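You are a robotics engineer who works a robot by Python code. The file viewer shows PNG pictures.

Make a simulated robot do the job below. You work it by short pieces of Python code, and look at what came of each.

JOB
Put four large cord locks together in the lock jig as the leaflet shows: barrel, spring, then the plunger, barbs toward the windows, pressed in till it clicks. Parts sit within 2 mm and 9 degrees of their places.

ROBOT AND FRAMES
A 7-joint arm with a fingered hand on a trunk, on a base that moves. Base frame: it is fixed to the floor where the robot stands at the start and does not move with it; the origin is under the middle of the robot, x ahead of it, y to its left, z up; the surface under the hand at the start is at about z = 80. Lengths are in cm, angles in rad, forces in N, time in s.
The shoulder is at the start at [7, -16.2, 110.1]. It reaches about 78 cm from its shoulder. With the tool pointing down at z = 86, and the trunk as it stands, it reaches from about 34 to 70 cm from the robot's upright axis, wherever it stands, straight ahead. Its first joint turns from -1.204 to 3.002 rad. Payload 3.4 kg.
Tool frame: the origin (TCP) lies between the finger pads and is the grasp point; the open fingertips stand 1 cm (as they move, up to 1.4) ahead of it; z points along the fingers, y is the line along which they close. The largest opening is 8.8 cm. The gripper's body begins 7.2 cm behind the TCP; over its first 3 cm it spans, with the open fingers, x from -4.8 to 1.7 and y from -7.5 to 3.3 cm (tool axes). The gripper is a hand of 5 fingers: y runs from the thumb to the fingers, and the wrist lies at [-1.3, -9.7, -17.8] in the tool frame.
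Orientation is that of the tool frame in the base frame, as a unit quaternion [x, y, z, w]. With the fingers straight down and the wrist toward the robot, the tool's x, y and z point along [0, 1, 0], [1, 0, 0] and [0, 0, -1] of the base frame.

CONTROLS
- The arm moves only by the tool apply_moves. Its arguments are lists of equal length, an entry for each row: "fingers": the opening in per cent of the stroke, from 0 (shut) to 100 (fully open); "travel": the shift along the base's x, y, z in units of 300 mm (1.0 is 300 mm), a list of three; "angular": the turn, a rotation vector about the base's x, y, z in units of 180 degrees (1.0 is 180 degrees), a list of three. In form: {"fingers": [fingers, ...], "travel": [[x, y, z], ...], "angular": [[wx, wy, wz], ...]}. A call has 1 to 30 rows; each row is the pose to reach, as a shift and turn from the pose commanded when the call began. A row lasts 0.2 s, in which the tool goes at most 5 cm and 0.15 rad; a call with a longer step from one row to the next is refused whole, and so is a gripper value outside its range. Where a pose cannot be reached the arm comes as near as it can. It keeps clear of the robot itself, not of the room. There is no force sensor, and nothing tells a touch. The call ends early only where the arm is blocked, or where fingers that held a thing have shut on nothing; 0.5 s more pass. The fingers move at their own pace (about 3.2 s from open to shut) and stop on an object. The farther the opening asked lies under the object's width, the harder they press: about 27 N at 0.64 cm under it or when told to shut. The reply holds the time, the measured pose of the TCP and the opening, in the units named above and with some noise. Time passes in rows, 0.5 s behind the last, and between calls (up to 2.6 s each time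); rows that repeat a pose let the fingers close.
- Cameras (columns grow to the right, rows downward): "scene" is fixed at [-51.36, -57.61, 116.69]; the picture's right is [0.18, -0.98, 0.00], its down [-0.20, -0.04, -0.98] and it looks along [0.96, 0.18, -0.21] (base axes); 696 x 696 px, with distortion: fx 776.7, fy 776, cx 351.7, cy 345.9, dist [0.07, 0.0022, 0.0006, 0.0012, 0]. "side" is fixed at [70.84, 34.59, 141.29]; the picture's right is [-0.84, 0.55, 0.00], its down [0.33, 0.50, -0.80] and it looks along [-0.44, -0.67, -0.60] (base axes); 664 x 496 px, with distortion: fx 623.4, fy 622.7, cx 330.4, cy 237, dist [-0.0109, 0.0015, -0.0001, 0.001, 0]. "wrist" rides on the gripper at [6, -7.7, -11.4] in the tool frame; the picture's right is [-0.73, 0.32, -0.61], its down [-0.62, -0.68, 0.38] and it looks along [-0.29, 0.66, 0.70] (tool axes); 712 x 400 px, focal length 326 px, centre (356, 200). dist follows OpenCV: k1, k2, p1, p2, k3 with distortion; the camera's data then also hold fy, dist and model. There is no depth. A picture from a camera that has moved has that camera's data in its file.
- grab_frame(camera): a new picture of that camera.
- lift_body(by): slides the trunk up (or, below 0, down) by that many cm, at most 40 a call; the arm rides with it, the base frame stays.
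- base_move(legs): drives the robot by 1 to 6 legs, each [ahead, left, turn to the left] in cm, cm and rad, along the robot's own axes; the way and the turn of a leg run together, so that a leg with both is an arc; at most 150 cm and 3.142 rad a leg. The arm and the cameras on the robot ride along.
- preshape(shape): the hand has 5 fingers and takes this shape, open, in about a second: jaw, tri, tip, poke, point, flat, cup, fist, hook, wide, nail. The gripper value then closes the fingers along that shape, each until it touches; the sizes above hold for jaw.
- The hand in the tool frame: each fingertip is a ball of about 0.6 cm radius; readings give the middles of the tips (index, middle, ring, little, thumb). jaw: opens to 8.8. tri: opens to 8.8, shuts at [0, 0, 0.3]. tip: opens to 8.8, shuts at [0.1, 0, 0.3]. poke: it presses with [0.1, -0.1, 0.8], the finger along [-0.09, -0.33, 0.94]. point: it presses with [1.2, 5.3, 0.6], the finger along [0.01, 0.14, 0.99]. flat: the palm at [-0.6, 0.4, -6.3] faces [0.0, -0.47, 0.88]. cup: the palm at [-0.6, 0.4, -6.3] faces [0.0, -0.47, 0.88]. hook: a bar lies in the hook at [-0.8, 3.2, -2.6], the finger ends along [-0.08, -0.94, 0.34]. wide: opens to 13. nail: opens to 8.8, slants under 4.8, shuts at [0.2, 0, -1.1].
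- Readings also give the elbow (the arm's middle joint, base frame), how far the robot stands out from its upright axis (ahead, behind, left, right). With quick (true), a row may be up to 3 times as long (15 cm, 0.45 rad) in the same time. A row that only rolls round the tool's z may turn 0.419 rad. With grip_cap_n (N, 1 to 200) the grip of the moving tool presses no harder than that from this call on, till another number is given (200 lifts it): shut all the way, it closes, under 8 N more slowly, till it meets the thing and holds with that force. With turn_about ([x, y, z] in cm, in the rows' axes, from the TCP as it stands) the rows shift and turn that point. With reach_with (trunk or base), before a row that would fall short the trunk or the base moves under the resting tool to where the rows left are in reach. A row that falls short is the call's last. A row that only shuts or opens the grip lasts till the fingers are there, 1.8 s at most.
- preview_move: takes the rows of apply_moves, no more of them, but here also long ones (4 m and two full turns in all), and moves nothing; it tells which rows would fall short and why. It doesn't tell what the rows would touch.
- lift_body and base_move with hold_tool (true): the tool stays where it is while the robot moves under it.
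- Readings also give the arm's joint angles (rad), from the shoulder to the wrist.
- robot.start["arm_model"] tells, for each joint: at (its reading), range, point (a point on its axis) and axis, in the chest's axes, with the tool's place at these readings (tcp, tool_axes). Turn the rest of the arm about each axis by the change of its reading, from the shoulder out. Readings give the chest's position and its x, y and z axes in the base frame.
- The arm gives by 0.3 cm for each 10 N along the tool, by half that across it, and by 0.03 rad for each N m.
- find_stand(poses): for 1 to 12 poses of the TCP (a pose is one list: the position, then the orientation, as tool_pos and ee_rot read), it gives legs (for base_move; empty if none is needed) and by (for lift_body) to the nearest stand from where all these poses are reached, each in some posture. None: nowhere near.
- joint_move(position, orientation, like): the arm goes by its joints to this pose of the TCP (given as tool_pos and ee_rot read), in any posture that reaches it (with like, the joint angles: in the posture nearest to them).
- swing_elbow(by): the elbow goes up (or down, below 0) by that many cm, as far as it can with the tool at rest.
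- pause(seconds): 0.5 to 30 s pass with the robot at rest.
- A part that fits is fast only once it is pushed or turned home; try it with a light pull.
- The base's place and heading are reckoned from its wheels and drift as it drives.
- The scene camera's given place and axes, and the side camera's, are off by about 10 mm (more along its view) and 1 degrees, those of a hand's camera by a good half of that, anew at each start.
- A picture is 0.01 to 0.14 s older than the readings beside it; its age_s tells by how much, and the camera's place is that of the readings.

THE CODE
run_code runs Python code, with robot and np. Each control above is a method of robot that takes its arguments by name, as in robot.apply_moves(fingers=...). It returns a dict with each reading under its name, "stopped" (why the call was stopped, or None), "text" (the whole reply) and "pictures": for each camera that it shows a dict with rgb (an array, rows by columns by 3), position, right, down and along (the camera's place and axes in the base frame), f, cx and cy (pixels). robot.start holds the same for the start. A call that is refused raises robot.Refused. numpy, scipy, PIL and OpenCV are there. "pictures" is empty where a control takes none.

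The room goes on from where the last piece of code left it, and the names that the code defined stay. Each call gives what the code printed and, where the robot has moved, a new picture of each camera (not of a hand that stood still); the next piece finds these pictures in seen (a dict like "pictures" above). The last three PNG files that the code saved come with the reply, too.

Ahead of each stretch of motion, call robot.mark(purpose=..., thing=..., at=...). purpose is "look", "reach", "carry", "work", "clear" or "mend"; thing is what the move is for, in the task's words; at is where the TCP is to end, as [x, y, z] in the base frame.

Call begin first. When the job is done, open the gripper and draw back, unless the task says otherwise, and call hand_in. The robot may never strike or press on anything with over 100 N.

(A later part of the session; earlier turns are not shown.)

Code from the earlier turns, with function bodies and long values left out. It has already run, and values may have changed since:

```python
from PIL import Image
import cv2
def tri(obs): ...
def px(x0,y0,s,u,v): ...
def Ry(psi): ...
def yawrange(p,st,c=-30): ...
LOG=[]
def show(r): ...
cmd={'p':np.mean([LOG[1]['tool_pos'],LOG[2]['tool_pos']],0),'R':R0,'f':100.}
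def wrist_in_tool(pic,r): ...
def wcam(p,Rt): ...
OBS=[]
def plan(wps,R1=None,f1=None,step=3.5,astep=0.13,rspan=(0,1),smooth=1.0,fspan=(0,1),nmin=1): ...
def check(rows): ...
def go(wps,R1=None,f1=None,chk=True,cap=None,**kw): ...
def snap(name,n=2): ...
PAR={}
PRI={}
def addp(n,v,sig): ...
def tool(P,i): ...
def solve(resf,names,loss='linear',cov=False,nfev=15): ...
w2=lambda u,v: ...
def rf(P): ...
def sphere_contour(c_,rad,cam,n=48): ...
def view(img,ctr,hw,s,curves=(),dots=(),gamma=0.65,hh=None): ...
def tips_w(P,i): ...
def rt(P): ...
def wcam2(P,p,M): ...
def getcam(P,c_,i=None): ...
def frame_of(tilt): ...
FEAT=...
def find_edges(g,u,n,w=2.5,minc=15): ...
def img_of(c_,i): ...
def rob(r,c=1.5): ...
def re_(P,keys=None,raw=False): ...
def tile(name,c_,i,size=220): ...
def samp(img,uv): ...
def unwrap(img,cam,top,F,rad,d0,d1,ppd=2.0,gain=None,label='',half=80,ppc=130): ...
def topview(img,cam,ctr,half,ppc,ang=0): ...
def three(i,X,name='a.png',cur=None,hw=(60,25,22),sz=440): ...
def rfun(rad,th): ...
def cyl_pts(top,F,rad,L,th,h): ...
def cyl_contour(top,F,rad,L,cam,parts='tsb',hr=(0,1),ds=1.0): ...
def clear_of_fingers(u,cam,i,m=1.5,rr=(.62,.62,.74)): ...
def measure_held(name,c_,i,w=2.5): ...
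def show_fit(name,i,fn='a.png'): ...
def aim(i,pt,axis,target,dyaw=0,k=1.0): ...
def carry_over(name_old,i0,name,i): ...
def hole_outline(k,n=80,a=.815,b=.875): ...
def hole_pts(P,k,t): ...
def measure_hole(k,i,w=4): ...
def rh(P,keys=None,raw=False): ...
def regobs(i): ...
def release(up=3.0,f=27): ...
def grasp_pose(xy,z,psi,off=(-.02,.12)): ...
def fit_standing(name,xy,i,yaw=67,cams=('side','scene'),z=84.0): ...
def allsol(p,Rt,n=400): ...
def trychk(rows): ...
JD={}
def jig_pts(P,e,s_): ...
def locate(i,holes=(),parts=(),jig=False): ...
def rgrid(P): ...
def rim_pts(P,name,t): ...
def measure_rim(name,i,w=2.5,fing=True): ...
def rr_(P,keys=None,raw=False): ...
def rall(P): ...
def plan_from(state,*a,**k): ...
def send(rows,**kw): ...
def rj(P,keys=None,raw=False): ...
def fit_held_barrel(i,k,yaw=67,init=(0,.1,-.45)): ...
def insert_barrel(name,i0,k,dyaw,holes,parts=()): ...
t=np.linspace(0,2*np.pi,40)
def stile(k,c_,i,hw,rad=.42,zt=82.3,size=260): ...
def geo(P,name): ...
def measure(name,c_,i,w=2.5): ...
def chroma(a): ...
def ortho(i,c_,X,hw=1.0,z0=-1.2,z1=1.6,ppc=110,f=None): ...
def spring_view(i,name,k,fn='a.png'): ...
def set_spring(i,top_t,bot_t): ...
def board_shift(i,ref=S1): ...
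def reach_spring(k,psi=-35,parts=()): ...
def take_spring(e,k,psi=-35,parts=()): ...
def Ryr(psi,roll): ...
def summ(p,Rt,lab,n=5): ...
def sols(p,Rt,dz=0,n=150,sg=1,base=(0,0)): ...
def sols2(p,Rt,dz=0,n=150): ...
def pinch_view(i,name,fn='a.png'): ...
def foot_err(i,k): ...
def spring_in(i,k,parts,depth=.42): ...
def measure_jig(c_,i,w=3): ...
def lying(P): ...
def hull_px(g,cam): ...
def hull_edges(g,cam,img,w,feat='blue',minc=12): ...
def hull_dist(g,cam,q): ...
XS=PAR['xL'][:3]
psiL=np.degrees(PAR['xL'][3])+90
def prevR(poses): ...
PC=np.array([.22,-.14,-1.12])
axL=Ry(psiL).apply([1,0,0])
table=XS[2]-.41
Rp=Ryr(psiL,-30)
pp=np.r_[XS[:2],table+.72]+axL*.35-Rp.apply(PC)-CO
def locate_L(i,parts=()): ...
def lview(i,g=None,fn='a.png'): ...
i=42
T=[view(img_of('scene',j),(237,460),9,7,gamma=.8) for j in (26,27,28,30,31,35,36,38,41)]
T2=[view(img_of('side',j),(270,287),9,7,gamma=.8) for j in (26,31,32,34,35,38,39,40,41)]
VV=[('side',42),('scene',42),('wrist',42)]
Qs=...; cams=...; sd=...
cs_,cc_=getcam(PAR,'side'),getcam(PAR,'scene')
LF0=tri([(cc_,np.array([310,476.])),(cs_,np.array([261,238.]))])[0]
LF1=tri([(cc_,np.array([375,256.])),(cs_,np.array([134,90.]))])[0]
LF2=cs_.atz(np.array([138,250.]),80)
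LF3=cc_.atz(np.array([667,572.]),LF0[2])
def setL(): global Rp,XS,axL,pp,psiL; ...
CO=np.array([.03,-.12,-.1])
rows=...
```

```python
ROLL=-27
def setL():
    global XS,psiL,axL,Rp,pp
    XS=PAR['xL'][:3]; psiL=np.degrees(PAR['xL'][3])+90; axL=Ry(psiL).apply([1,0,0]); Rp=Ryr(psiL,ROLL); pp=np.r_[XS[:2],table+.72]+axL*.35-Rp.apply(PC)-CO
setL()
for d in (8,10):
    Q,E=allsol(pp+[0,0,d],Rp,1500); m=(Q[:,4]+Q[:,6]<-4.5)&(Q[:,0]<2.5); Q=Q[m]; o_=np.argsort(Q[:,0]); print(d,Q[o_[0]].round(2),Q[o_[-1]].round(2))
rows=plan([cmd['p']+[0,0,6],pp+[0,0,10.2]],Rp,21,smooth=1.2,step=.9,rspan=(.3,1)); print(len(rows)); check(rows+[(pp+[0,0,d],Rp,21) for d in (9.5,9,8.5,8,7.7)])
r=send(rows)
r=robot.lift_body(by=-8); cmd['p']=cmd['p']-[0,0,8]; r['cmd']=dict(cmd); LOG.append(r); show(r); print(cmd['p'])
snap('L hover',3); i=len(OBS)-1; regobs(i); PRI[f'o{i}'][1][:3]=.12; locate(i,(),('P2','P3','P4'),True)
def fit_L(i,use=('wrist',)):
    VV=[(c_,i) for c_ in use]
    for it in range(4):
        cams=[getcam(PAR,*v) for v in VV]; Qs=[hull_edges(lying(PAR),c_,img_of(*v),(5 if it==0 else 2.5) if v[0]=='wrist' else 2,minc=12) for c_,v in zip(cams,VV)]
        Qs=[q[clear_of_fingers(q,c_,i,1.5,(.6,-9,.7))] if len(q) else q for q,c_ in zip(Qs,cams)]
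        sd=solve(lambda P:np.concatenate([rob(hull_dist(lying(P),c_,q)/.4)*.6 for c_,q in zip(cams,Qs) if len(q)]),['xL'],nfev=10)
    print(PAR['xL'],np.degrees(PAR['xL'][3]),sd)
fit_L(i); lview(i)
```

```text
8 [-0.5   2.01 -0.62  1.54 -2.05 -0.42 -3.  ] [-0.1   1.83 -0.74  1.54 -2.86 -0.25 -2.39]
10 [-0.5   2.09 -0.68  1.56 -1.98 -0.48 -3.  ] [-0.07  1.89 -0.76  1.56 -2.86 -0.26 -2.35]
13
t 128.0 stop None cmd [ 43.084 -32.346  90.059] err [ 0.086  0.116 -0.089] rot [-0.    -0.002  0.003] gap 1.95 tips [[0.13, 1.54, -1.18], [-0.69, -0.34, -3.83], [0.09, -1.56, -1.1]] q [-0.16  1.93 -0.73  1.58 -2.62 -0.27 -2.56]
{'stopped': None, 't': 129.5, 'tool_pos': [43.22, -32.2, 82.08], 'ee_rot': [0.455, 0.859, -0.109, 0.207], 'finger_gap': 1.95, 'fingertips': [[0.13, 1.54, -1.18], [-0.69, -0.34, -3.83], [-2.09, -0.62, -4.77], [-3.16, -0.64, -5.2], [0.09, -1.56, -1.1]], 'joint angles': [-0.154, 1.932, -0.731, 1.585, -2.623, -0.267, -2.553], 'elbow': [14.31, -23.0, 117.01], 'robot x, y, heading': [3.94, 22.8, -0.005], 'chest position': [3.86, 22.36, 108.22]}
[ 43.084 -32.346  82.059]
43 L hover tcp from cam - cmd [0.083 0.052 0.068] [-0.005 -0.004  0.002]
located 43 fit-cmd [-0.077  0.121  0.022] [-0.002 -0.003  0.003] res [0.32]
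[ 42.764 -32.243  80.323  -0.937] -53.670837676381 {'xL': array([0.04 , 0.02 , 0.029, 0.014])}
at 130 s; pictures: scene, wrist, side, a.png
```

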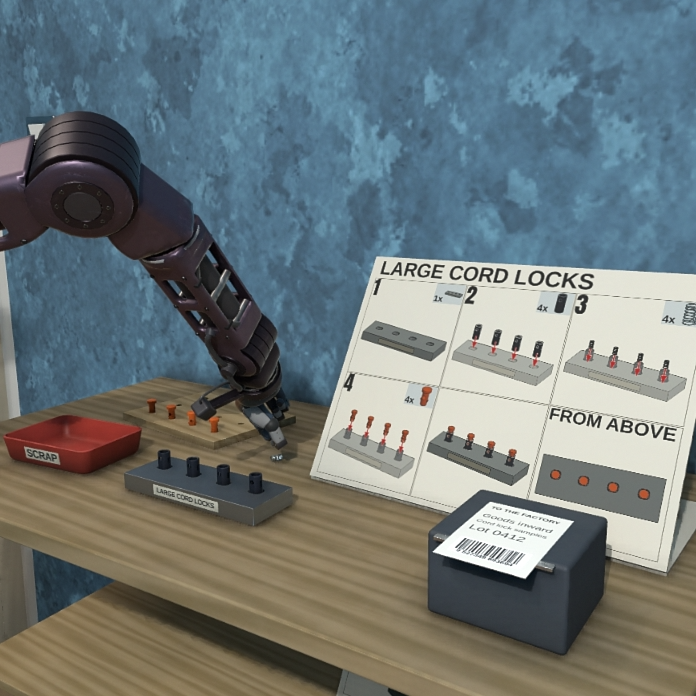

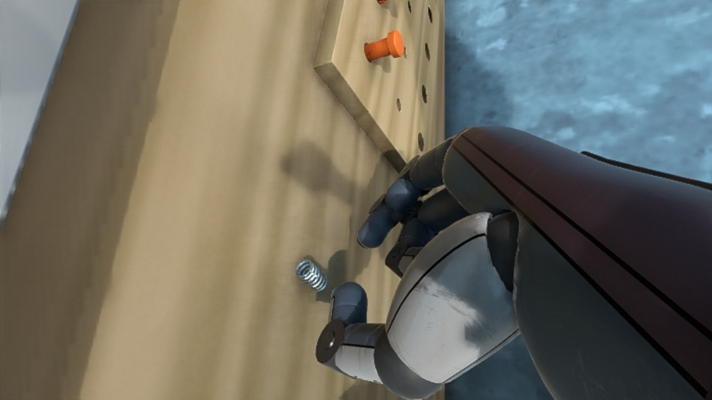

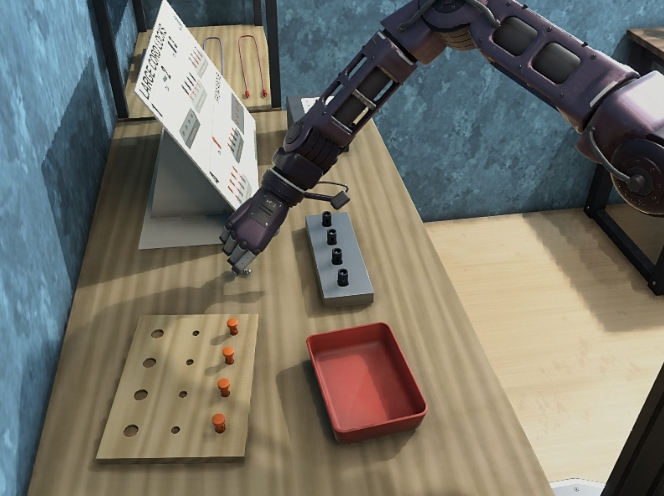

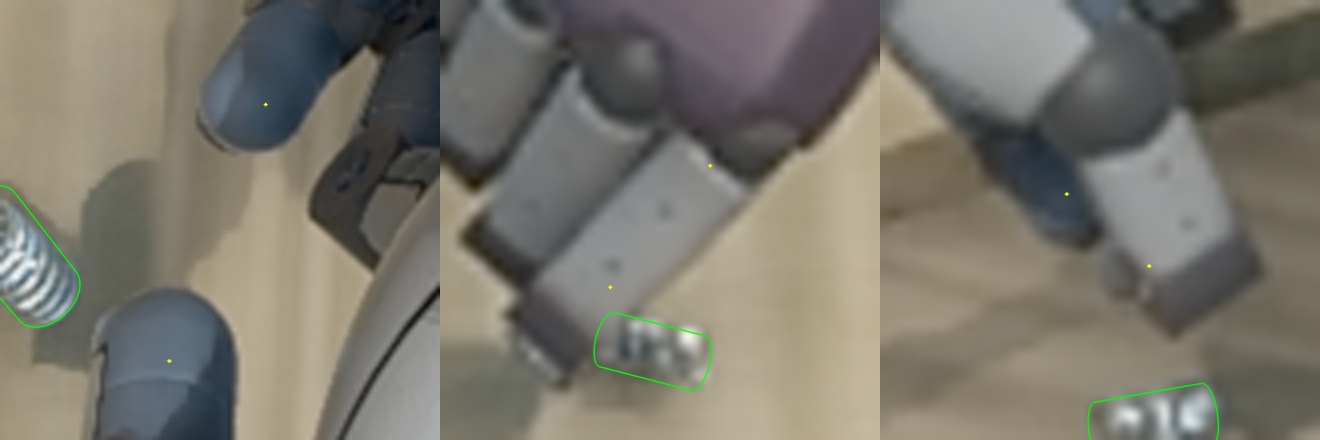

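```python
i=43
def blob(c_,j,ctr,hw=11):
    im=img_of(c_,j); x0,y0=int(ctr[0])-hw,int(ctr[1])-7; a=im[y0:y0+15,x0:x0+2*hw+1]; ch=a[...,2]/a[...,0]; w=np.clip((ch-np.median(ch)-.07)/.12,0,1)
    Y,X_=np.mgrid[:15,:2*hw+1]; return np.array([x0+(w*X_).sum()/w.sum(),y0+(w*Y).sum()/w.sum()])
old=np.array([41.453,-27.2,80.347]); cc_=getcam(PAR,'scene')
print('scene old',blob('scene',41,cc_.proj(old),9)-cc_.proj(old),'new',blob('scene',42,cc_.proj(PAR['xL'][:3]))-cc_.proj(PAR['xL'][:3]))
cam=getcam(PAR,'wrist',i); g=geo(PAR,'P4')
a=view(img_of('wrist',i),(370,50),65,3,[cam.proj(cyl_pts(*g,t,t*0+h)) for h in (0,1)]+[cam.proj(np.array([np.r_[PAR['xb'+k],PAR['zs'][1]] for k in 'ABCD']))],hh=50)
b=view(img_of('wrist',i),(50,100),50,3,[cam.proj(jig_pts(PAR,('jC','jD'),np.linspace(.3,.8,20)))],hh=50)
c=view(img_of('wrist',i),cam.proj(PAR['xL'][:3]),25,6,[hull_px(lying(PAR),cam)[1]])
Image.fromarray(np.hstack([a,b,c])).save('a.png')
p,M=tool(PAR,i); setL(); e=p+M@PC-PAR['xL'][:3]; print(e@axL,e@Ry(psiL).apply([0,1,0]),e[2],PAR['o43'])
```

```text
scene old [-0.273 -0.112] new [ 0.822 -0.741]
0.5829653296174608 0.0926493765871264 2.6530696385863592 [-0.155  0.11   0.035  0.     0.     0.   ]
at 130 s; pictures: a.png
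```

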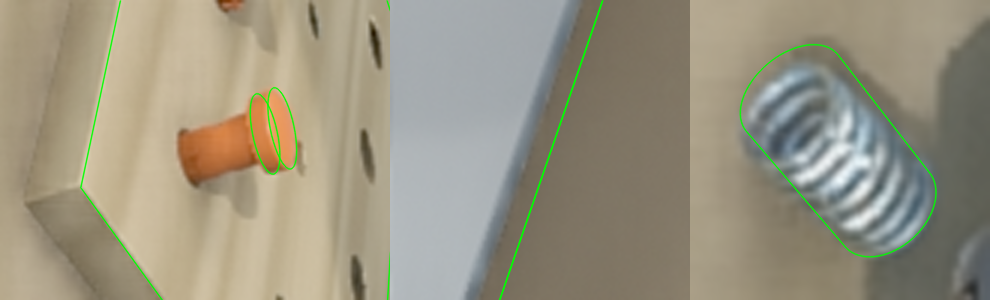

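```python
i=43
for it in range(2):
    measure_jig('wrist',i,8 if it==0 else 3); measure('P4','wrist',i,3); jk=[k for k in JD if k[1:]==('wrist',i)]
    solve(lambda P:np.r_[re_(P,[('P4','wrist',i)])*.5,rj(P,jk) if jk else []],[f'o{i}'],nfev=8)
print(len(jk),tool(PAR,i)[0]-cmd['p'])
FEAT['ratio']=lambda a:200*np.clip(a[...,2]/(a[...,0]+1),0,0.95)
cam=getcam(PAR,'wrist',i); im=img_of('wrist',i)
sub=cv2.resize(im[245:305,282:342],None,fx=6,fy=6,interpolation=cv2.INTER_CUBIC); rat=sub[...,2]/sub[...,0]
m=((rat>.86)&((sub.mean(2)>105)|(rat>.98))).astype(np.uint8); m=cv2.morphologyEx(m,cv2.MORPH_CLOSE,np.ones((11,11)))
n_,lab=cv2.connectedComponents(m); m=(lab==lab[175,185]); hp=cv2.convexHull(np.argwhere(m)[:,::-1].astype(np.float32))[:,0]
hp=np.vstack([hp,hp[:1]]); d=np.r_[0,np.cumsum(np.linalg.norm(np.diff(hp,axis=0),axis=1))]; s_=np.arange(0,d[-1],8); q=np.stack([np.interp(s_,d,hp[:,k]) for k in (0,1)],1); q=(q+.5)/6-.5+[282,245]
bs_=blob('scene',42,cc_.proj(PAR['xL'][:3]))+[.27,.11]
addp('eb',[0],.6); addp('xL',[42.8,-32.25,80.35,np.radians(-52)],[.3,.3,.04,.3])
sd=solve(lambda P:np.r_[rob((hull_dist(lying(P),cam,q)-P['eb'][0])/.5)*.6,(cc_.proj(P['xL'][:3])-bs_)/.4],['xL','eb'],nfev=20)
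print(PAR['xL'],np.degrees(PAR['xL'][3]),PAR['eb'],sd)
T=[view(im,(312,275),25,8,[hull_px(lying(PAR),cam)[1]],q)]+[view(img_of(c_,j),getcam(PAR,c_).proj(PAR['xL'][:3]),10,20,[hull_px(lying(PAR),getcam(PAR,c_))[1]],gamma=.9) for c_,j in (('side',43),('scene',42))]
Image.fromarray(np.hstack(T)).save('a.png')
p,M=tool(PAR,i); setL(); e=p+M@PC-PAR['xL'][:3]; print(e@axL,e@Ry(psiL).apply([0,1,0]),e[2])
```

```text
1 [ 0.043  0.161 -0.015]
[ 42.898 -32.271  80.324  -0.806] -46.18268502776737 [-0.238] {'xL': array([0.04 , 0.018, 0.032, 0.011]), 'eb': array([0.124])}
0.6251005102167402 0.2052501036942605 2.6146430749170264
at 130 s; pictures: a.png
```

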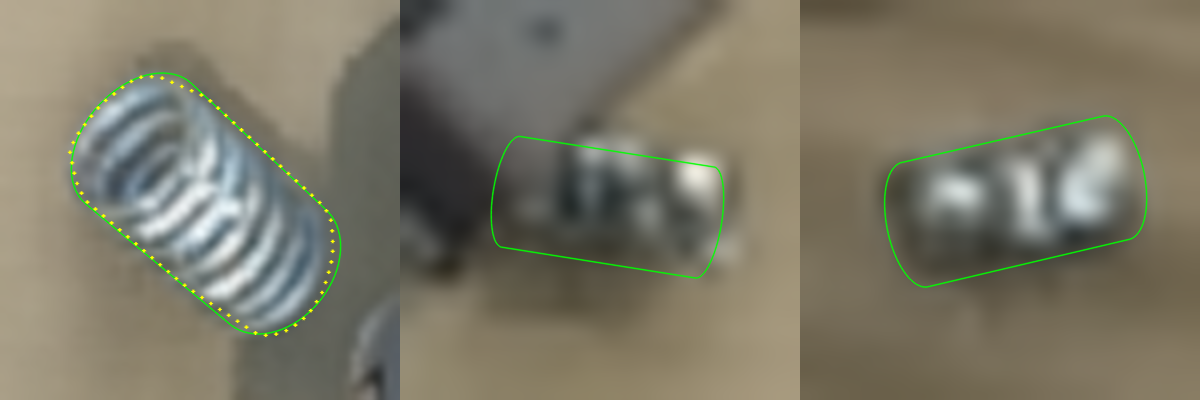

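```python
def sil(i,ctr):
    im=img_of('wrist',i); x0,y0=int(ctr[0])-30,int(ctr[1])-30
    sub=cv2.resize(im[y0:y0+60,x0:x0+60],None,fx=6,fy=6,interpolation=cv2.INTER_CUBIC); rat=sub[...,2]/sub[...,0]
    m=((rat>.86)&((sub.mean(2)>105)|(rat>.98))).astype(np.uint8)
    cam=getcam(PAR,'wrist',i); Y,X_=np.mgrid[:360,:360]; U=np.stack([(X_+.5)/6-.5+x0,(Y+.5)/6-.5+y0],-1).reshape(-1,2)
    near=(hull_dist(lying(PAR),cam,U)<4).reshape(360,360)&clear_of_fingers(U,cam,i,1,(.58,-9,.66)).reshape(360,360)
    m=cv2.morphologyEx(m*near.astype(np.uint8),cv2.MORPH_CLOSE,np.ones((11,11))); n_,lab,st,_=cv2.connectedComponentsWithStats(m); m=lab==1+np.argmax(st[1:,4])
    hp=cv2.convexHull(np.argwhere(m)[:,::-1].astype(np.float32))[:,0]; hp=np.vstack([hp,hp[:1]]); d=np.r_[0,np.cumsum(np.linalg.norm(np.diff(hp,axis=0),axis=1))]; s_=np.arange(0,d[-1],8)
    q=np.stack([np.interp(s_,d,hp[:,k]) for k in (0,1)],1); q=(q+.5)/6-.5+[x0,y0]; return q[clear_of_fingers(q,cam,i,3,(.58,-9,.66))]
QL={43:q}
PAR['xL'][3]=np.radians(-48); CO=tool(PAR,43)[0]-cmd['p']; setL()
rows=plan([pp+[0,0,.9]],Rp,21,step=.4,astep=.04); check(rows+[(pp+[0,0,d],Rp,21) for d in (.6,.3,0,-.2)]); r=send(rows)
snap('L low',3); i=len(OBS)-1; regobs(i); PRI[f'o{i}'][1][:3]=.1
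def locate_far(i):
    for it in range(3):
        measure_jig('wrist',i,8 if it==0 else 3); ek=[(n,'wrist',i) for n in ('P3','P4')]; [measure(*k,4 if it<2 else 2.5) for k in ek]; jk=[k for k in JD if k[1:]==('wrist',i)]
        solve(lambda P:np.r_[re_(P,ek)*.5,rj(P,jk) if jk else []],[f'o{i}'],nfev=8)
    print(len(jk),'fit-cmd',tool(PAR,i)[0]-OBS[i]['cmd']['p'])
locate_far(i)
def refit_L(i):
    QL[i]=sil(i,getcam(PAR,'wrist',i).proj(PAR['xL'][:3])); cam=getcam(PAR,'wrist',i)
    sd=solve(lambda P:np.r_[rob((hull_dist(lying(P),cam,QL[i])-P['eb'][0])/.5)*.6,(cc_.proj(P['xL'][:3])-bs_)/.4],['xL','eb'],nfev=20)
    print(PAR['xL'],np.degrees(PAR['xL'][3]),PAR['eb'])
    p,M=tool(PAR,i); setL(); e=p+M@PC-PAR['xL'][:3]; print('pinch-spring along/across/up',e@axL,e@Ry(psiL).apply([0,1,0]),e[2]); lview(i); return e
e=refit_L(i)
```

```text
t 130.7 stop None cmd [ 43.196 -32.602  80.674] err [-0.086  0.032 -0.064] rot [ 0.004 -0.001  0.002] gap 1.95 tips [[0.13, 1.54, -1.18], [-0.69, -0.34, -3.83], [0.09, -1.56, -1.1]] q [-0.32  1.9  -0.63  1.46 -2.64 -0.45 -2.62]
44 L low tcp from cam - cmd [ 0.078  0.03  -0.053] [ 0.001 -0.002  0.002]
1 fit-cmd [ 0.008  0.037 -0.189]
[ 42.887 -32.335  80.353  -0.888] -50.85382832479735 [0.409]
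pinch-spring along/across/up 0.3167649378462671 -0.07705816084340998 1.0299986052481813
at 131 s; pictures: scene, wrist, side, a.png
```

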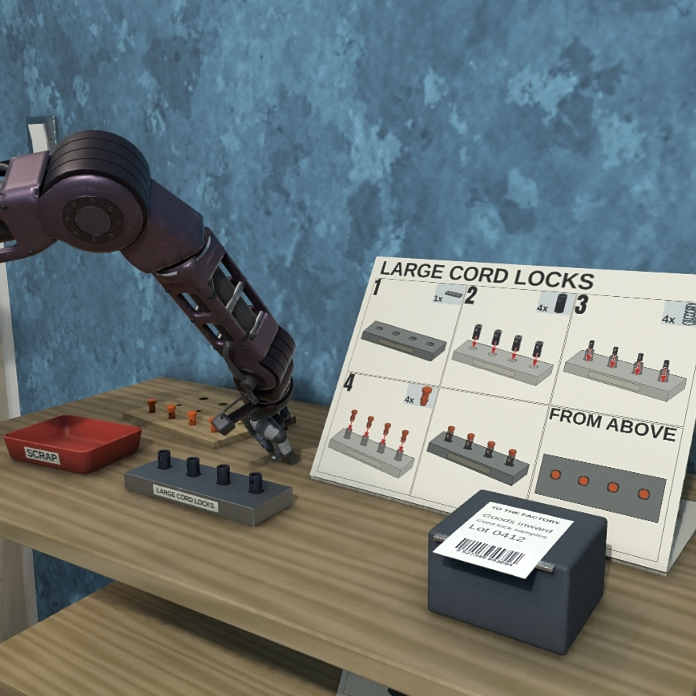

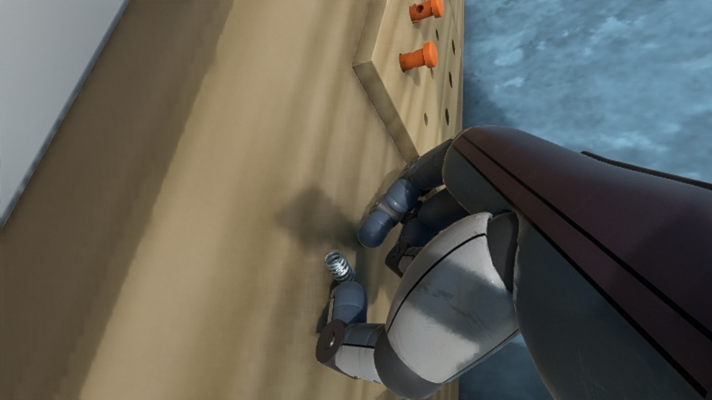

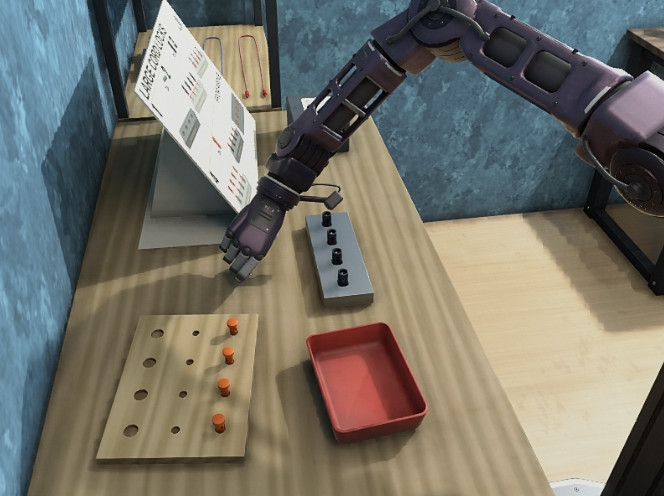

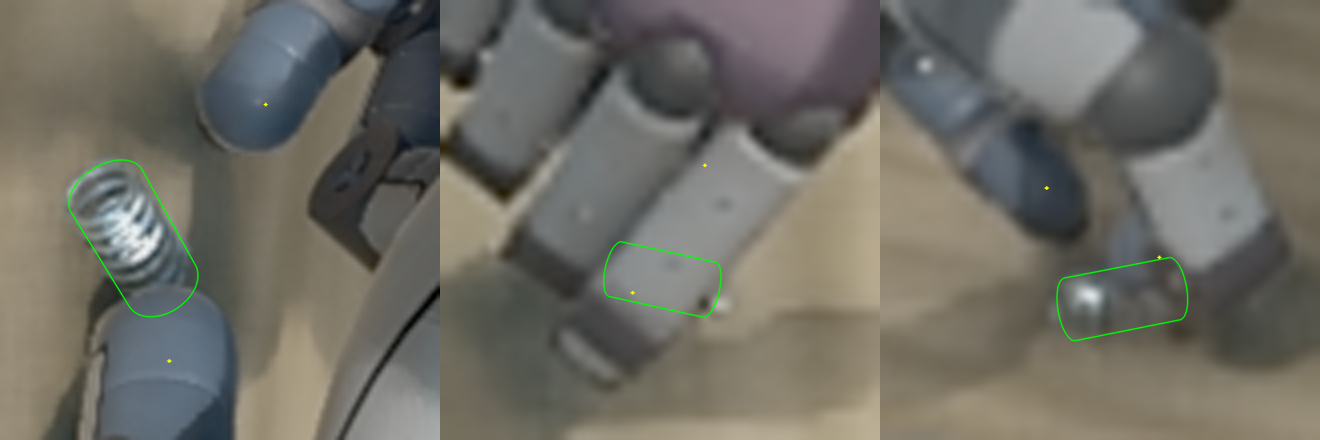

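```python
p,M=tool(PAR,44); tgt=PAR['xL'][:3]+axL*.33+[0,0,.22]
pc_,Rc=aim(44,p+M@PC,np.array([0,0,1.]),tgt,dyaw=-2)
rows=plan([pc_],Rc,21,step=.3,astep=.04); check(rows); r=send(rows)
snap('L down',3); i=len(OBS)-1; regobs(i); PRI[f'o{i}'][1][:3]=.1; locate_far(i); e=refit_L(i)
```

```text
t 131.6 stop None cmd [ 43.232 -32.563  79.864] err [0.038 0.143 0.066] rot [0.004 0.002 0.003] gap 1.97 tips [[0.13, 1.54, -1.18], [-0.69, -0.34, -3.83], [0.09, -1.56, -1.1]] q [-0.32  1.88 -0.62  1.47 -2.64 -0.4  -2.62]
45 L down tcp from cam - cmd [ 0.169  0.062 -0.042] [ 0.003 -0.     0.005]
0 fit-cmd [ 0.039  0.135 -0.13 ]
[ 43.038 -32.274  80.334  -0.814] -46.61261217148808 [1.147]
pinch-spring along/across/up 0.43590343414679467 -0.03893469282928721 0.300544921495586
at 132 s; pictures: scene, wrist, side, a.png
```

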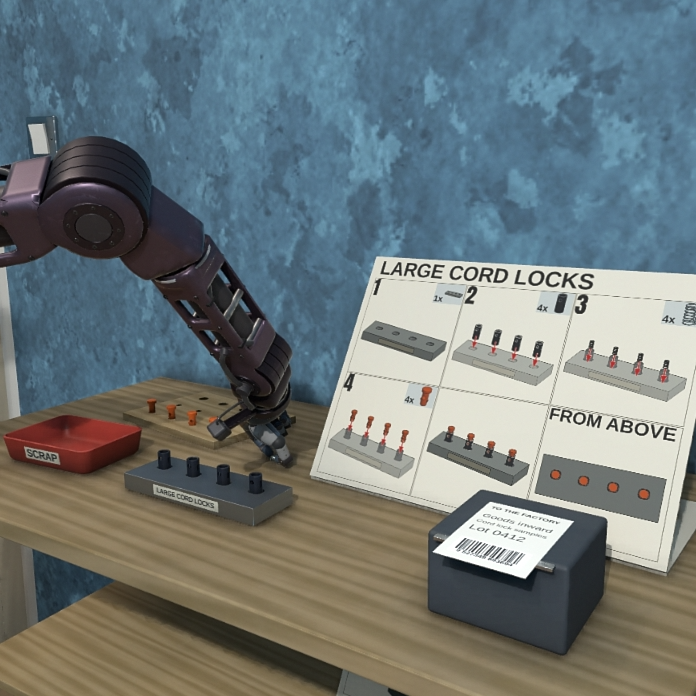

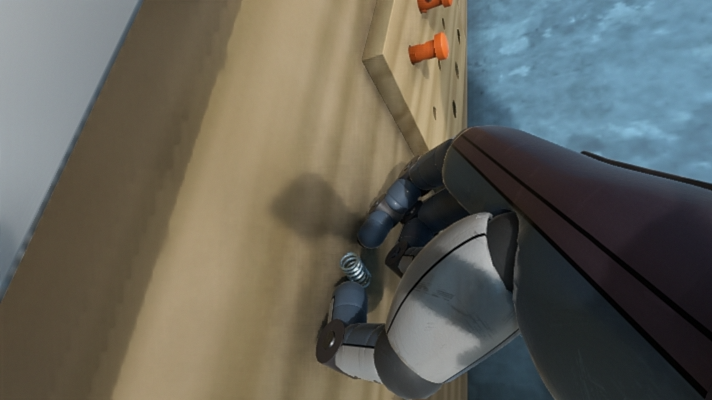

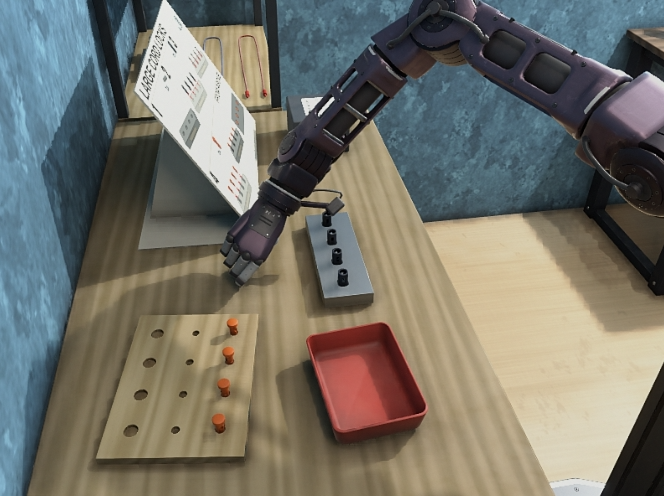

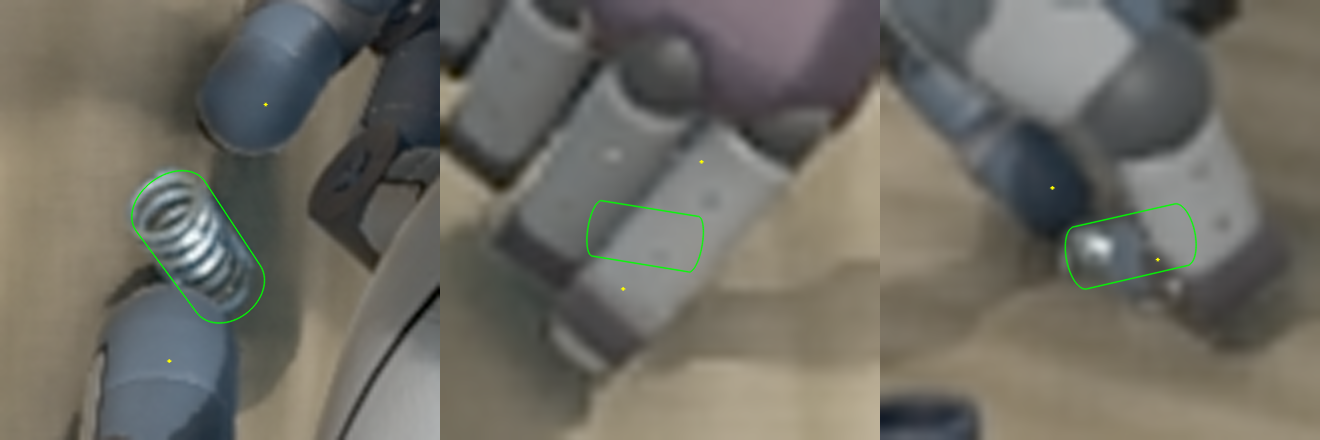

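```python
pgr=cmd['p']-axL*.08+[0,0,-.1]
r=send([(pgr,cmd['R'],21),(pgr,cmd['R'],0)],grip_cap_n=5)
snap('L grip',3); i=len(OBS)-1; regobs(i); PRI[f'o{i}'][1][:3]=.1; locate_far(i); lview(i)
```

```text
t 133.4 stop None cmd [ 43.287 -32.621  79.764] err [0.063 0.271 0.226] rot [ 0.005 -0.001  0.003] gap 0.42 tips [[0.38, 0.54, -1.13], [-0.66, -0.29, -4.42], [0.21, -1.2, -1.25]] q [-0.33  1.88 -0.61  1.47 -2.64 -0.4  -2.62]
46 L grip tcp from cam - cmd [0.112 0.201 0.076] [ 0.003 -0.002  0.005]
1 fit-cmd [ 0.046  0.184 -0.034]
at 133 s; pictures: scene, wrist, side, a.png
```

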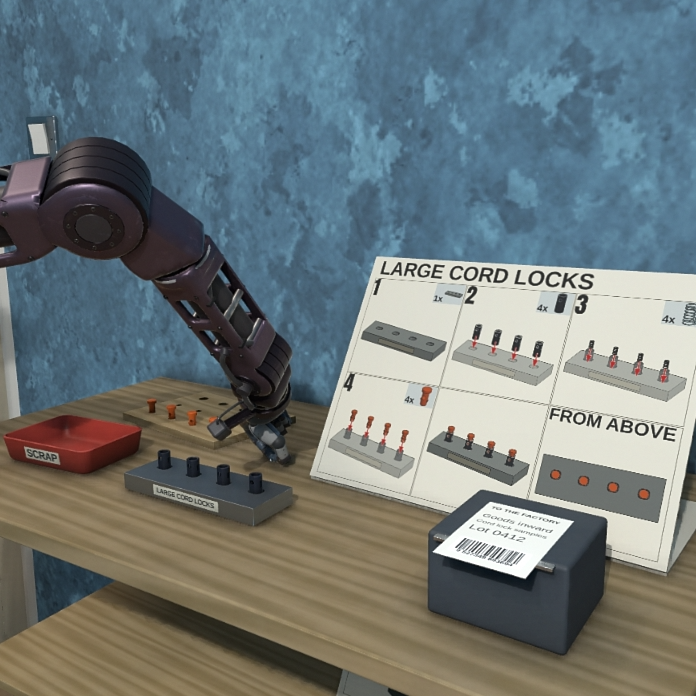

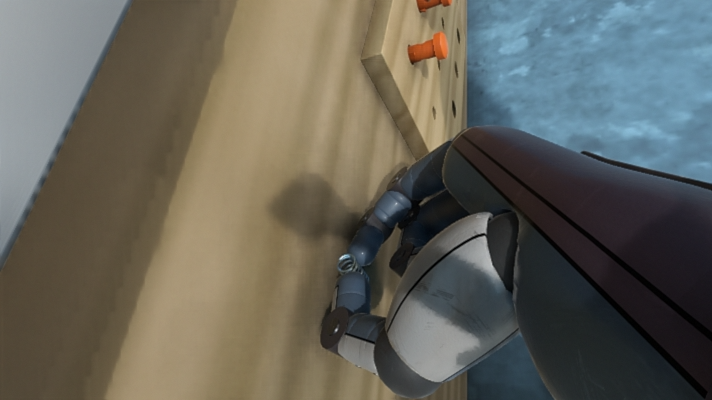

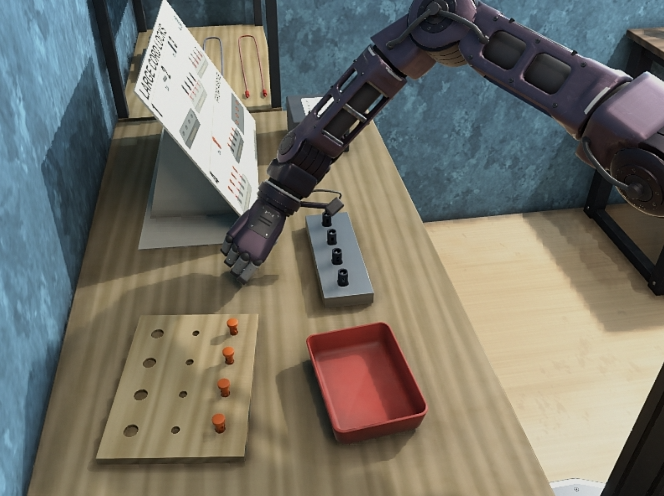

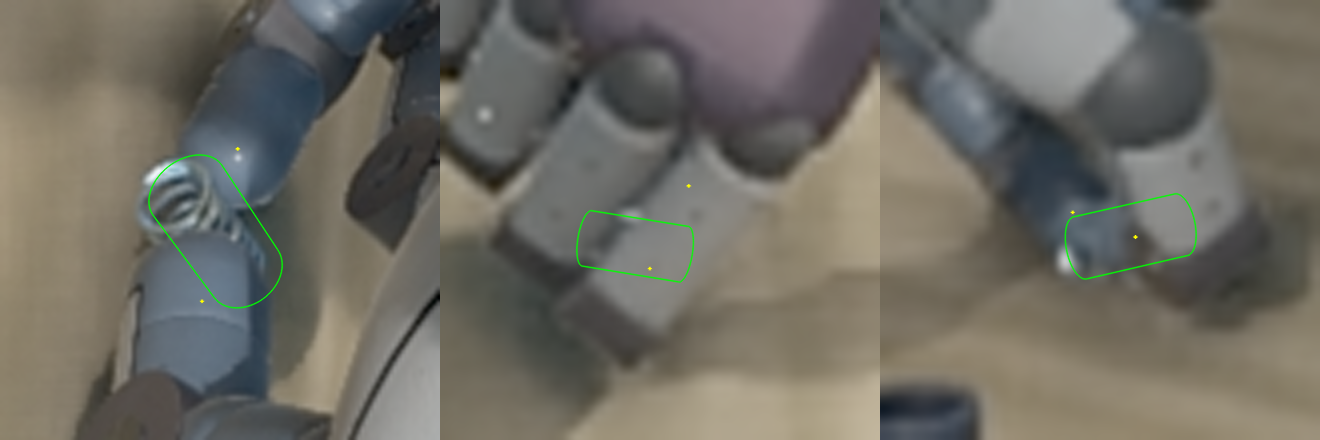

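```python
robot.mark(purpose='mend',thing='spring',at=[*map(float,PAR['xh3']),84.2])
p=cmd['p'].copy(); r=send([(p+[0,0,d],cmd['R'],0) for d in (.3,.7,1.2)])
snap('L lifted',3); i=len(OBS)-1; regobs(i); PRI[f'o{i}'][1][:3]=.1; locate_far(i)
Image.fromarray(np.hstack([view(img_of('wrist',j),(355,272),36,5) for j in (46,47)]+[view(img_of('scene',47),cc_.proj(tips_w(PAR,47)[[0,2]].mean(0)),18,10)])).save('a.png')
```

```text
t 134.4 stop None cmd [ 43.287 -32.621  80.964] err [ 0.123  0.201 -0.174] rot [ 0.005 -0.001  0.003] gap 0.21 tips [[0.33, 0.35, -1.03], [-0.72, -0.28, -4.63], [0.21, -1.2, -1.25]] q [-0.3   1.91 -0.64  1.48 -2.63 -0.41 -2.61]
47 L lifted tcp from cam - cmd [ 0.179 -0.029 -0.382] [ 0.002 -0.     0.004]
1 fit-cmd [ 0.049  0.159 -0.259]
at 134 s; pictures: scene, wrist, side, a.png
```

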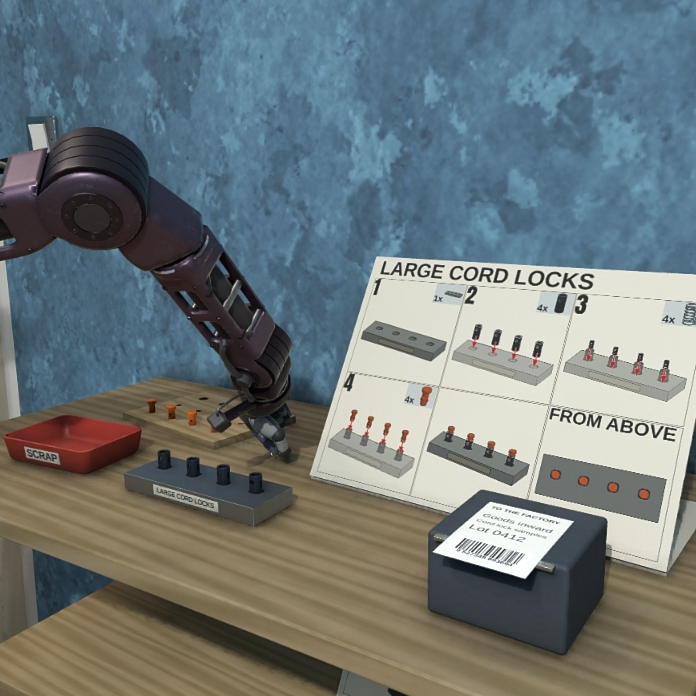

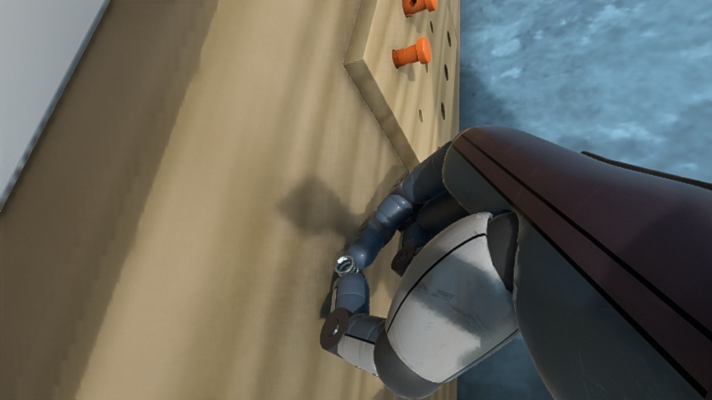

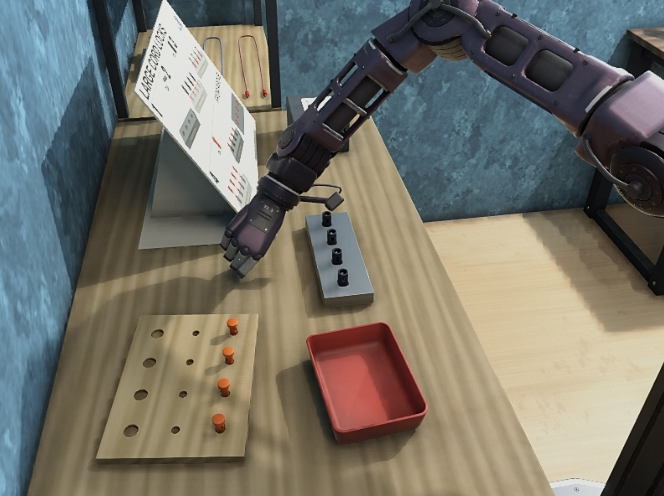

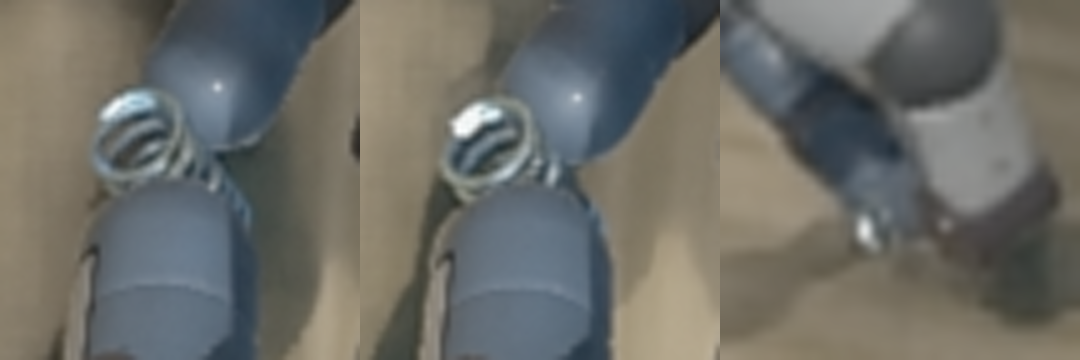

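```python
p=cmd['p'].copy(); r=send([(p+[0,0,d],cmd['R'],0) for d in (.2,.4,.6,.8,1.0)])
snap('L lifted2',3); i=len(OBS)-1; regobs(i); PRI[f'o{i}'][1][:3]=.1; locate_far(i)
Image.fromarray(np.hstack([view(img_of('wrist',j),(353,272),28,8) for j in (47,48)]+[view(img_of('scene',48),cc_.proj(tips_w(PAR,48)[[0,2]].mean(0)),16,14)])).save('a.png')
```

```text
t 135.8 stop None cmd [ 43.287 -32.621  81.964] err [ 0.143  0.131 -0.114] rot [0.004 0.003 0.005] gap 0.21 tips [[0.33, 0.35, -1.03], [-0.66, -0.31, -4.49], [0.21, -1.2, -1.25]] q [-0.28  1.94 -0.67  1.5  -2.62 -0.42 -2.6 ]
48 L lifted2 tcp from cam - cmd [ 0.179 -0.019 -0.122] [ 0.002 -0.001  0.006]
1 fit-cmd [ 0.059  0.137 -0.145]
at 136 s; pictures: scene, wrist, side, a.png
```

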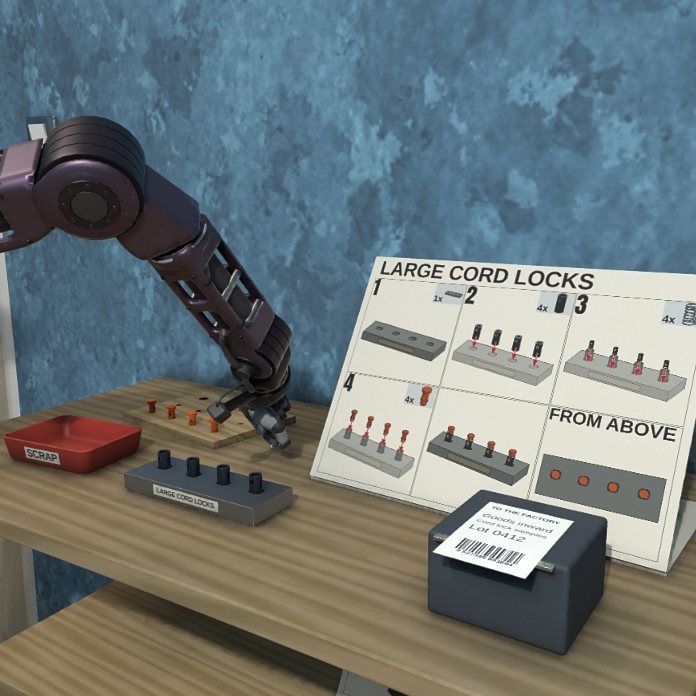

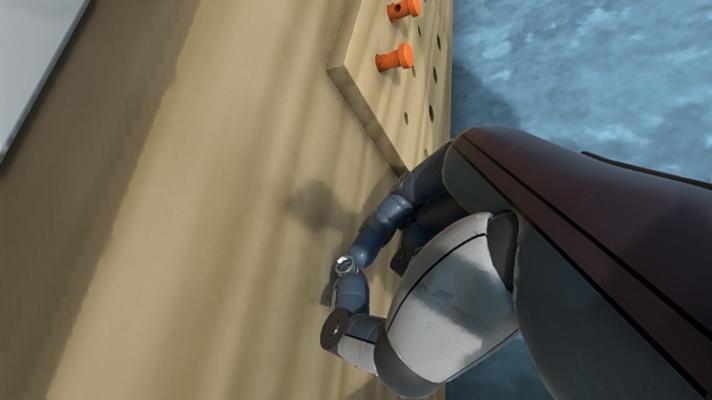

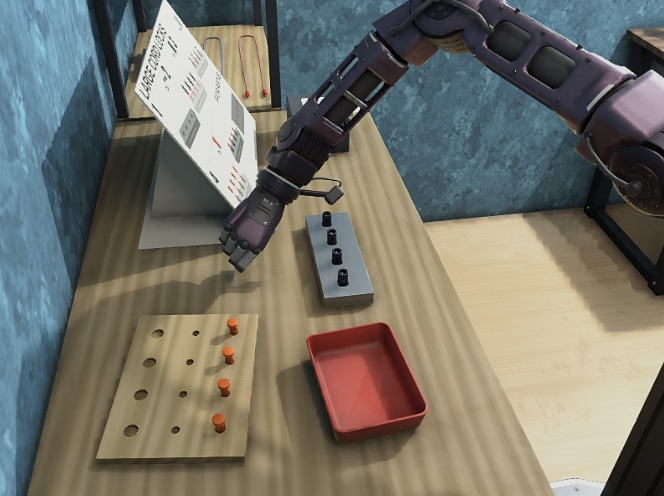

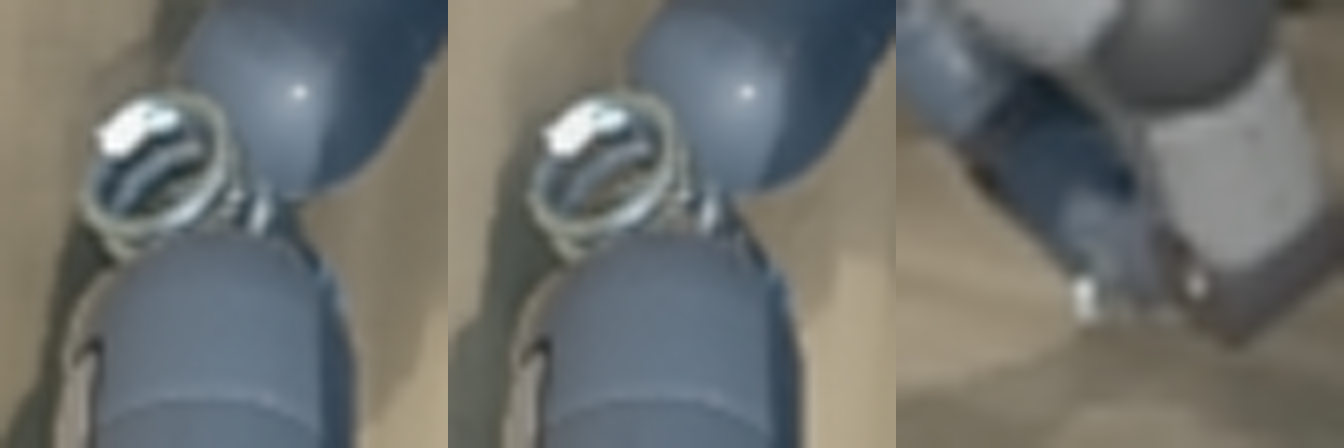

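```python
pm=np.array([37.5,-29,87.5]); Rm=Ryr(-25,12); Re=Ryr(-85,55); pe=np.r_[PAR['xh3'],86.5]
rows=plan([cmd['p']+[0,0,3],pm],Rm,0,smooth=1.0,step=1.0,astep=.08,rspan=(.15,1)); 
rows2=plan_from(rows[-1],[pe+[0,0,1],pe],Re,0,smooth=.6,step=1.0,astep=.12,rspan=(0,.85)); print(len(rows),len(rows2),trychk((rows+rows2)[:30]),trychk(rows[1::2]+rows2+[(pe-[0,0,d],Re,0) for d in (.7,1.4,2,2.6)]))
check(rows); r=send(rows)
snap('L mid',4); i=len(OBS)-1; regobs(i); PRI[f'o{i}'][1][:3]=.1; DROP_DA=False; locate(i,(),('P4',),True)
p,M=tool(PAR,i); three(i,p+M@[0,-.3,-.7],hw=(32,16,16));
```

```text
18 12 ok ok
t 139.9 stop None cmd [ 37.5 -29.   87.5] err [0.16 0.11 0.02] rot [-0.003  0.003  0.004] gap 0.21 tips [[0.33, 0.35, -1.03], [-0.66, -0.31, -4.49], [0.21, -1.2, -1.25]] q [-0.12  2.26 -0.97  1.85 -1.99 -0.26 -1.83]
49 L mid tcp from cam - cmd [-0.013  0.17  -0.157] [-0.004  0.003  0.004]
located 49 fit-cmd [0.003 0.124 0.002] [-0.003  0.003  0.004] res [0.08, 0.12, 0.1]
at 140 s; pictures: scene, wrist, side, a.png
```

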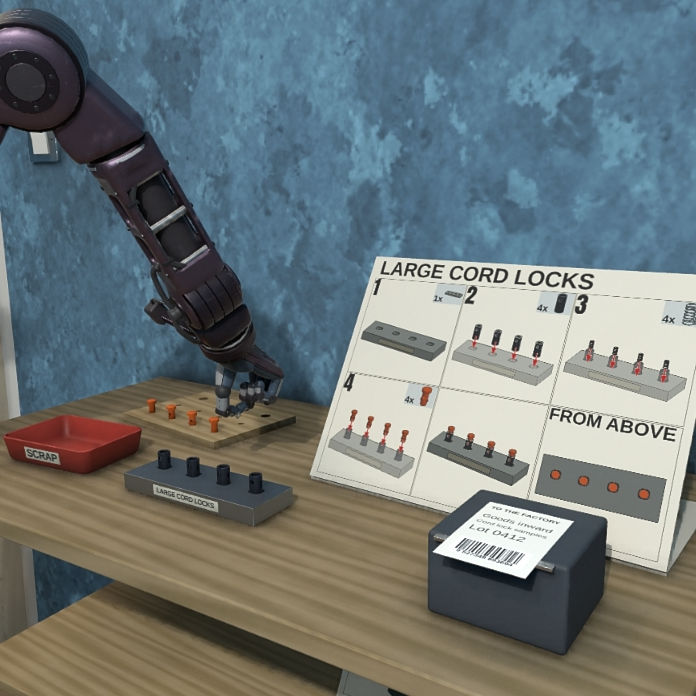

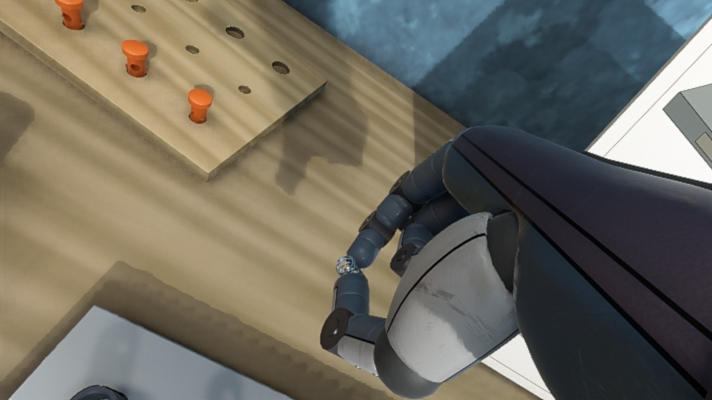

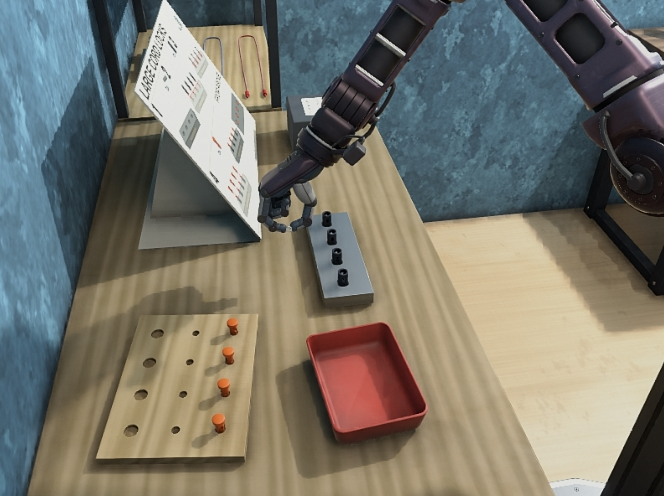

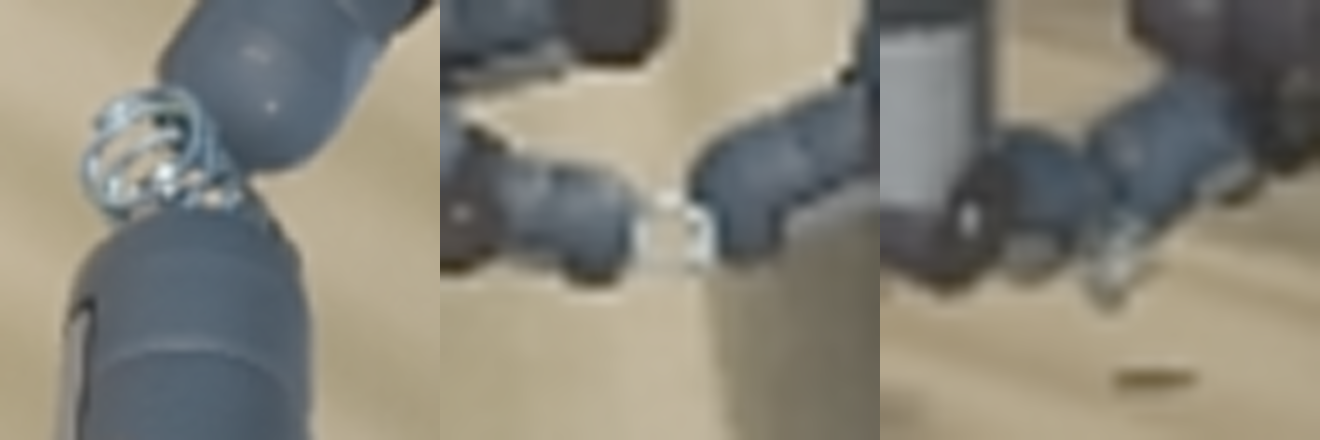

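```python
i=49; p,M=tool(PAR,i); cw=getcam(PAR,'wrist',i); cs_=getcam(PAR,'side'); X_=p+M@[0,-.3,-.7]
def back(cam,hw,u,v,sz=440):
    c=cam.proj(X_); return px(int(round(c[0]))-hw,int(round(c[1]))-hw,sz/2/hw,u,v)
uw=back(cw,32,142,147); us=back(cs_,16,672-440,236)
top,res=tri([(cw,uw),(cs_,us)]); ax=-cs_.ray(us); print(M.T@(top-p),M.T@ax,res)
TT=M.T@(top-p)+M.T@ax*.04; BT=TT-M.T@ax*1.5; print(TT,BT)
def gtool(i,TT,BT):
    p,M=tool(PAR,i); a=M@(TT-BT); L=np.linalg.norm(a); a/=L; e=np.cross(M[:,1],a); e/=np.linalg.norm(e); return p+M@TT,np.c_[e,np.cross(a,e),a],.41,L
g=gtool(i,TT,BT); three(i,X_,hw=(32,16,16),cur=[cyl_pts(*g,t,t*0),(cyl_pts(*g,t,t*0+1),(255,0,0))]);
```

```text
[ 0.817 -0.386 -0.989] [ 0.909  0.046 -0.414] [array([ 0.2, -0.1]), array([0., 0.])]
[ 0.853 -0.384 -1.005] [-0.511 -0.454 -0.384]
at 140 s; pictures: a.png
```

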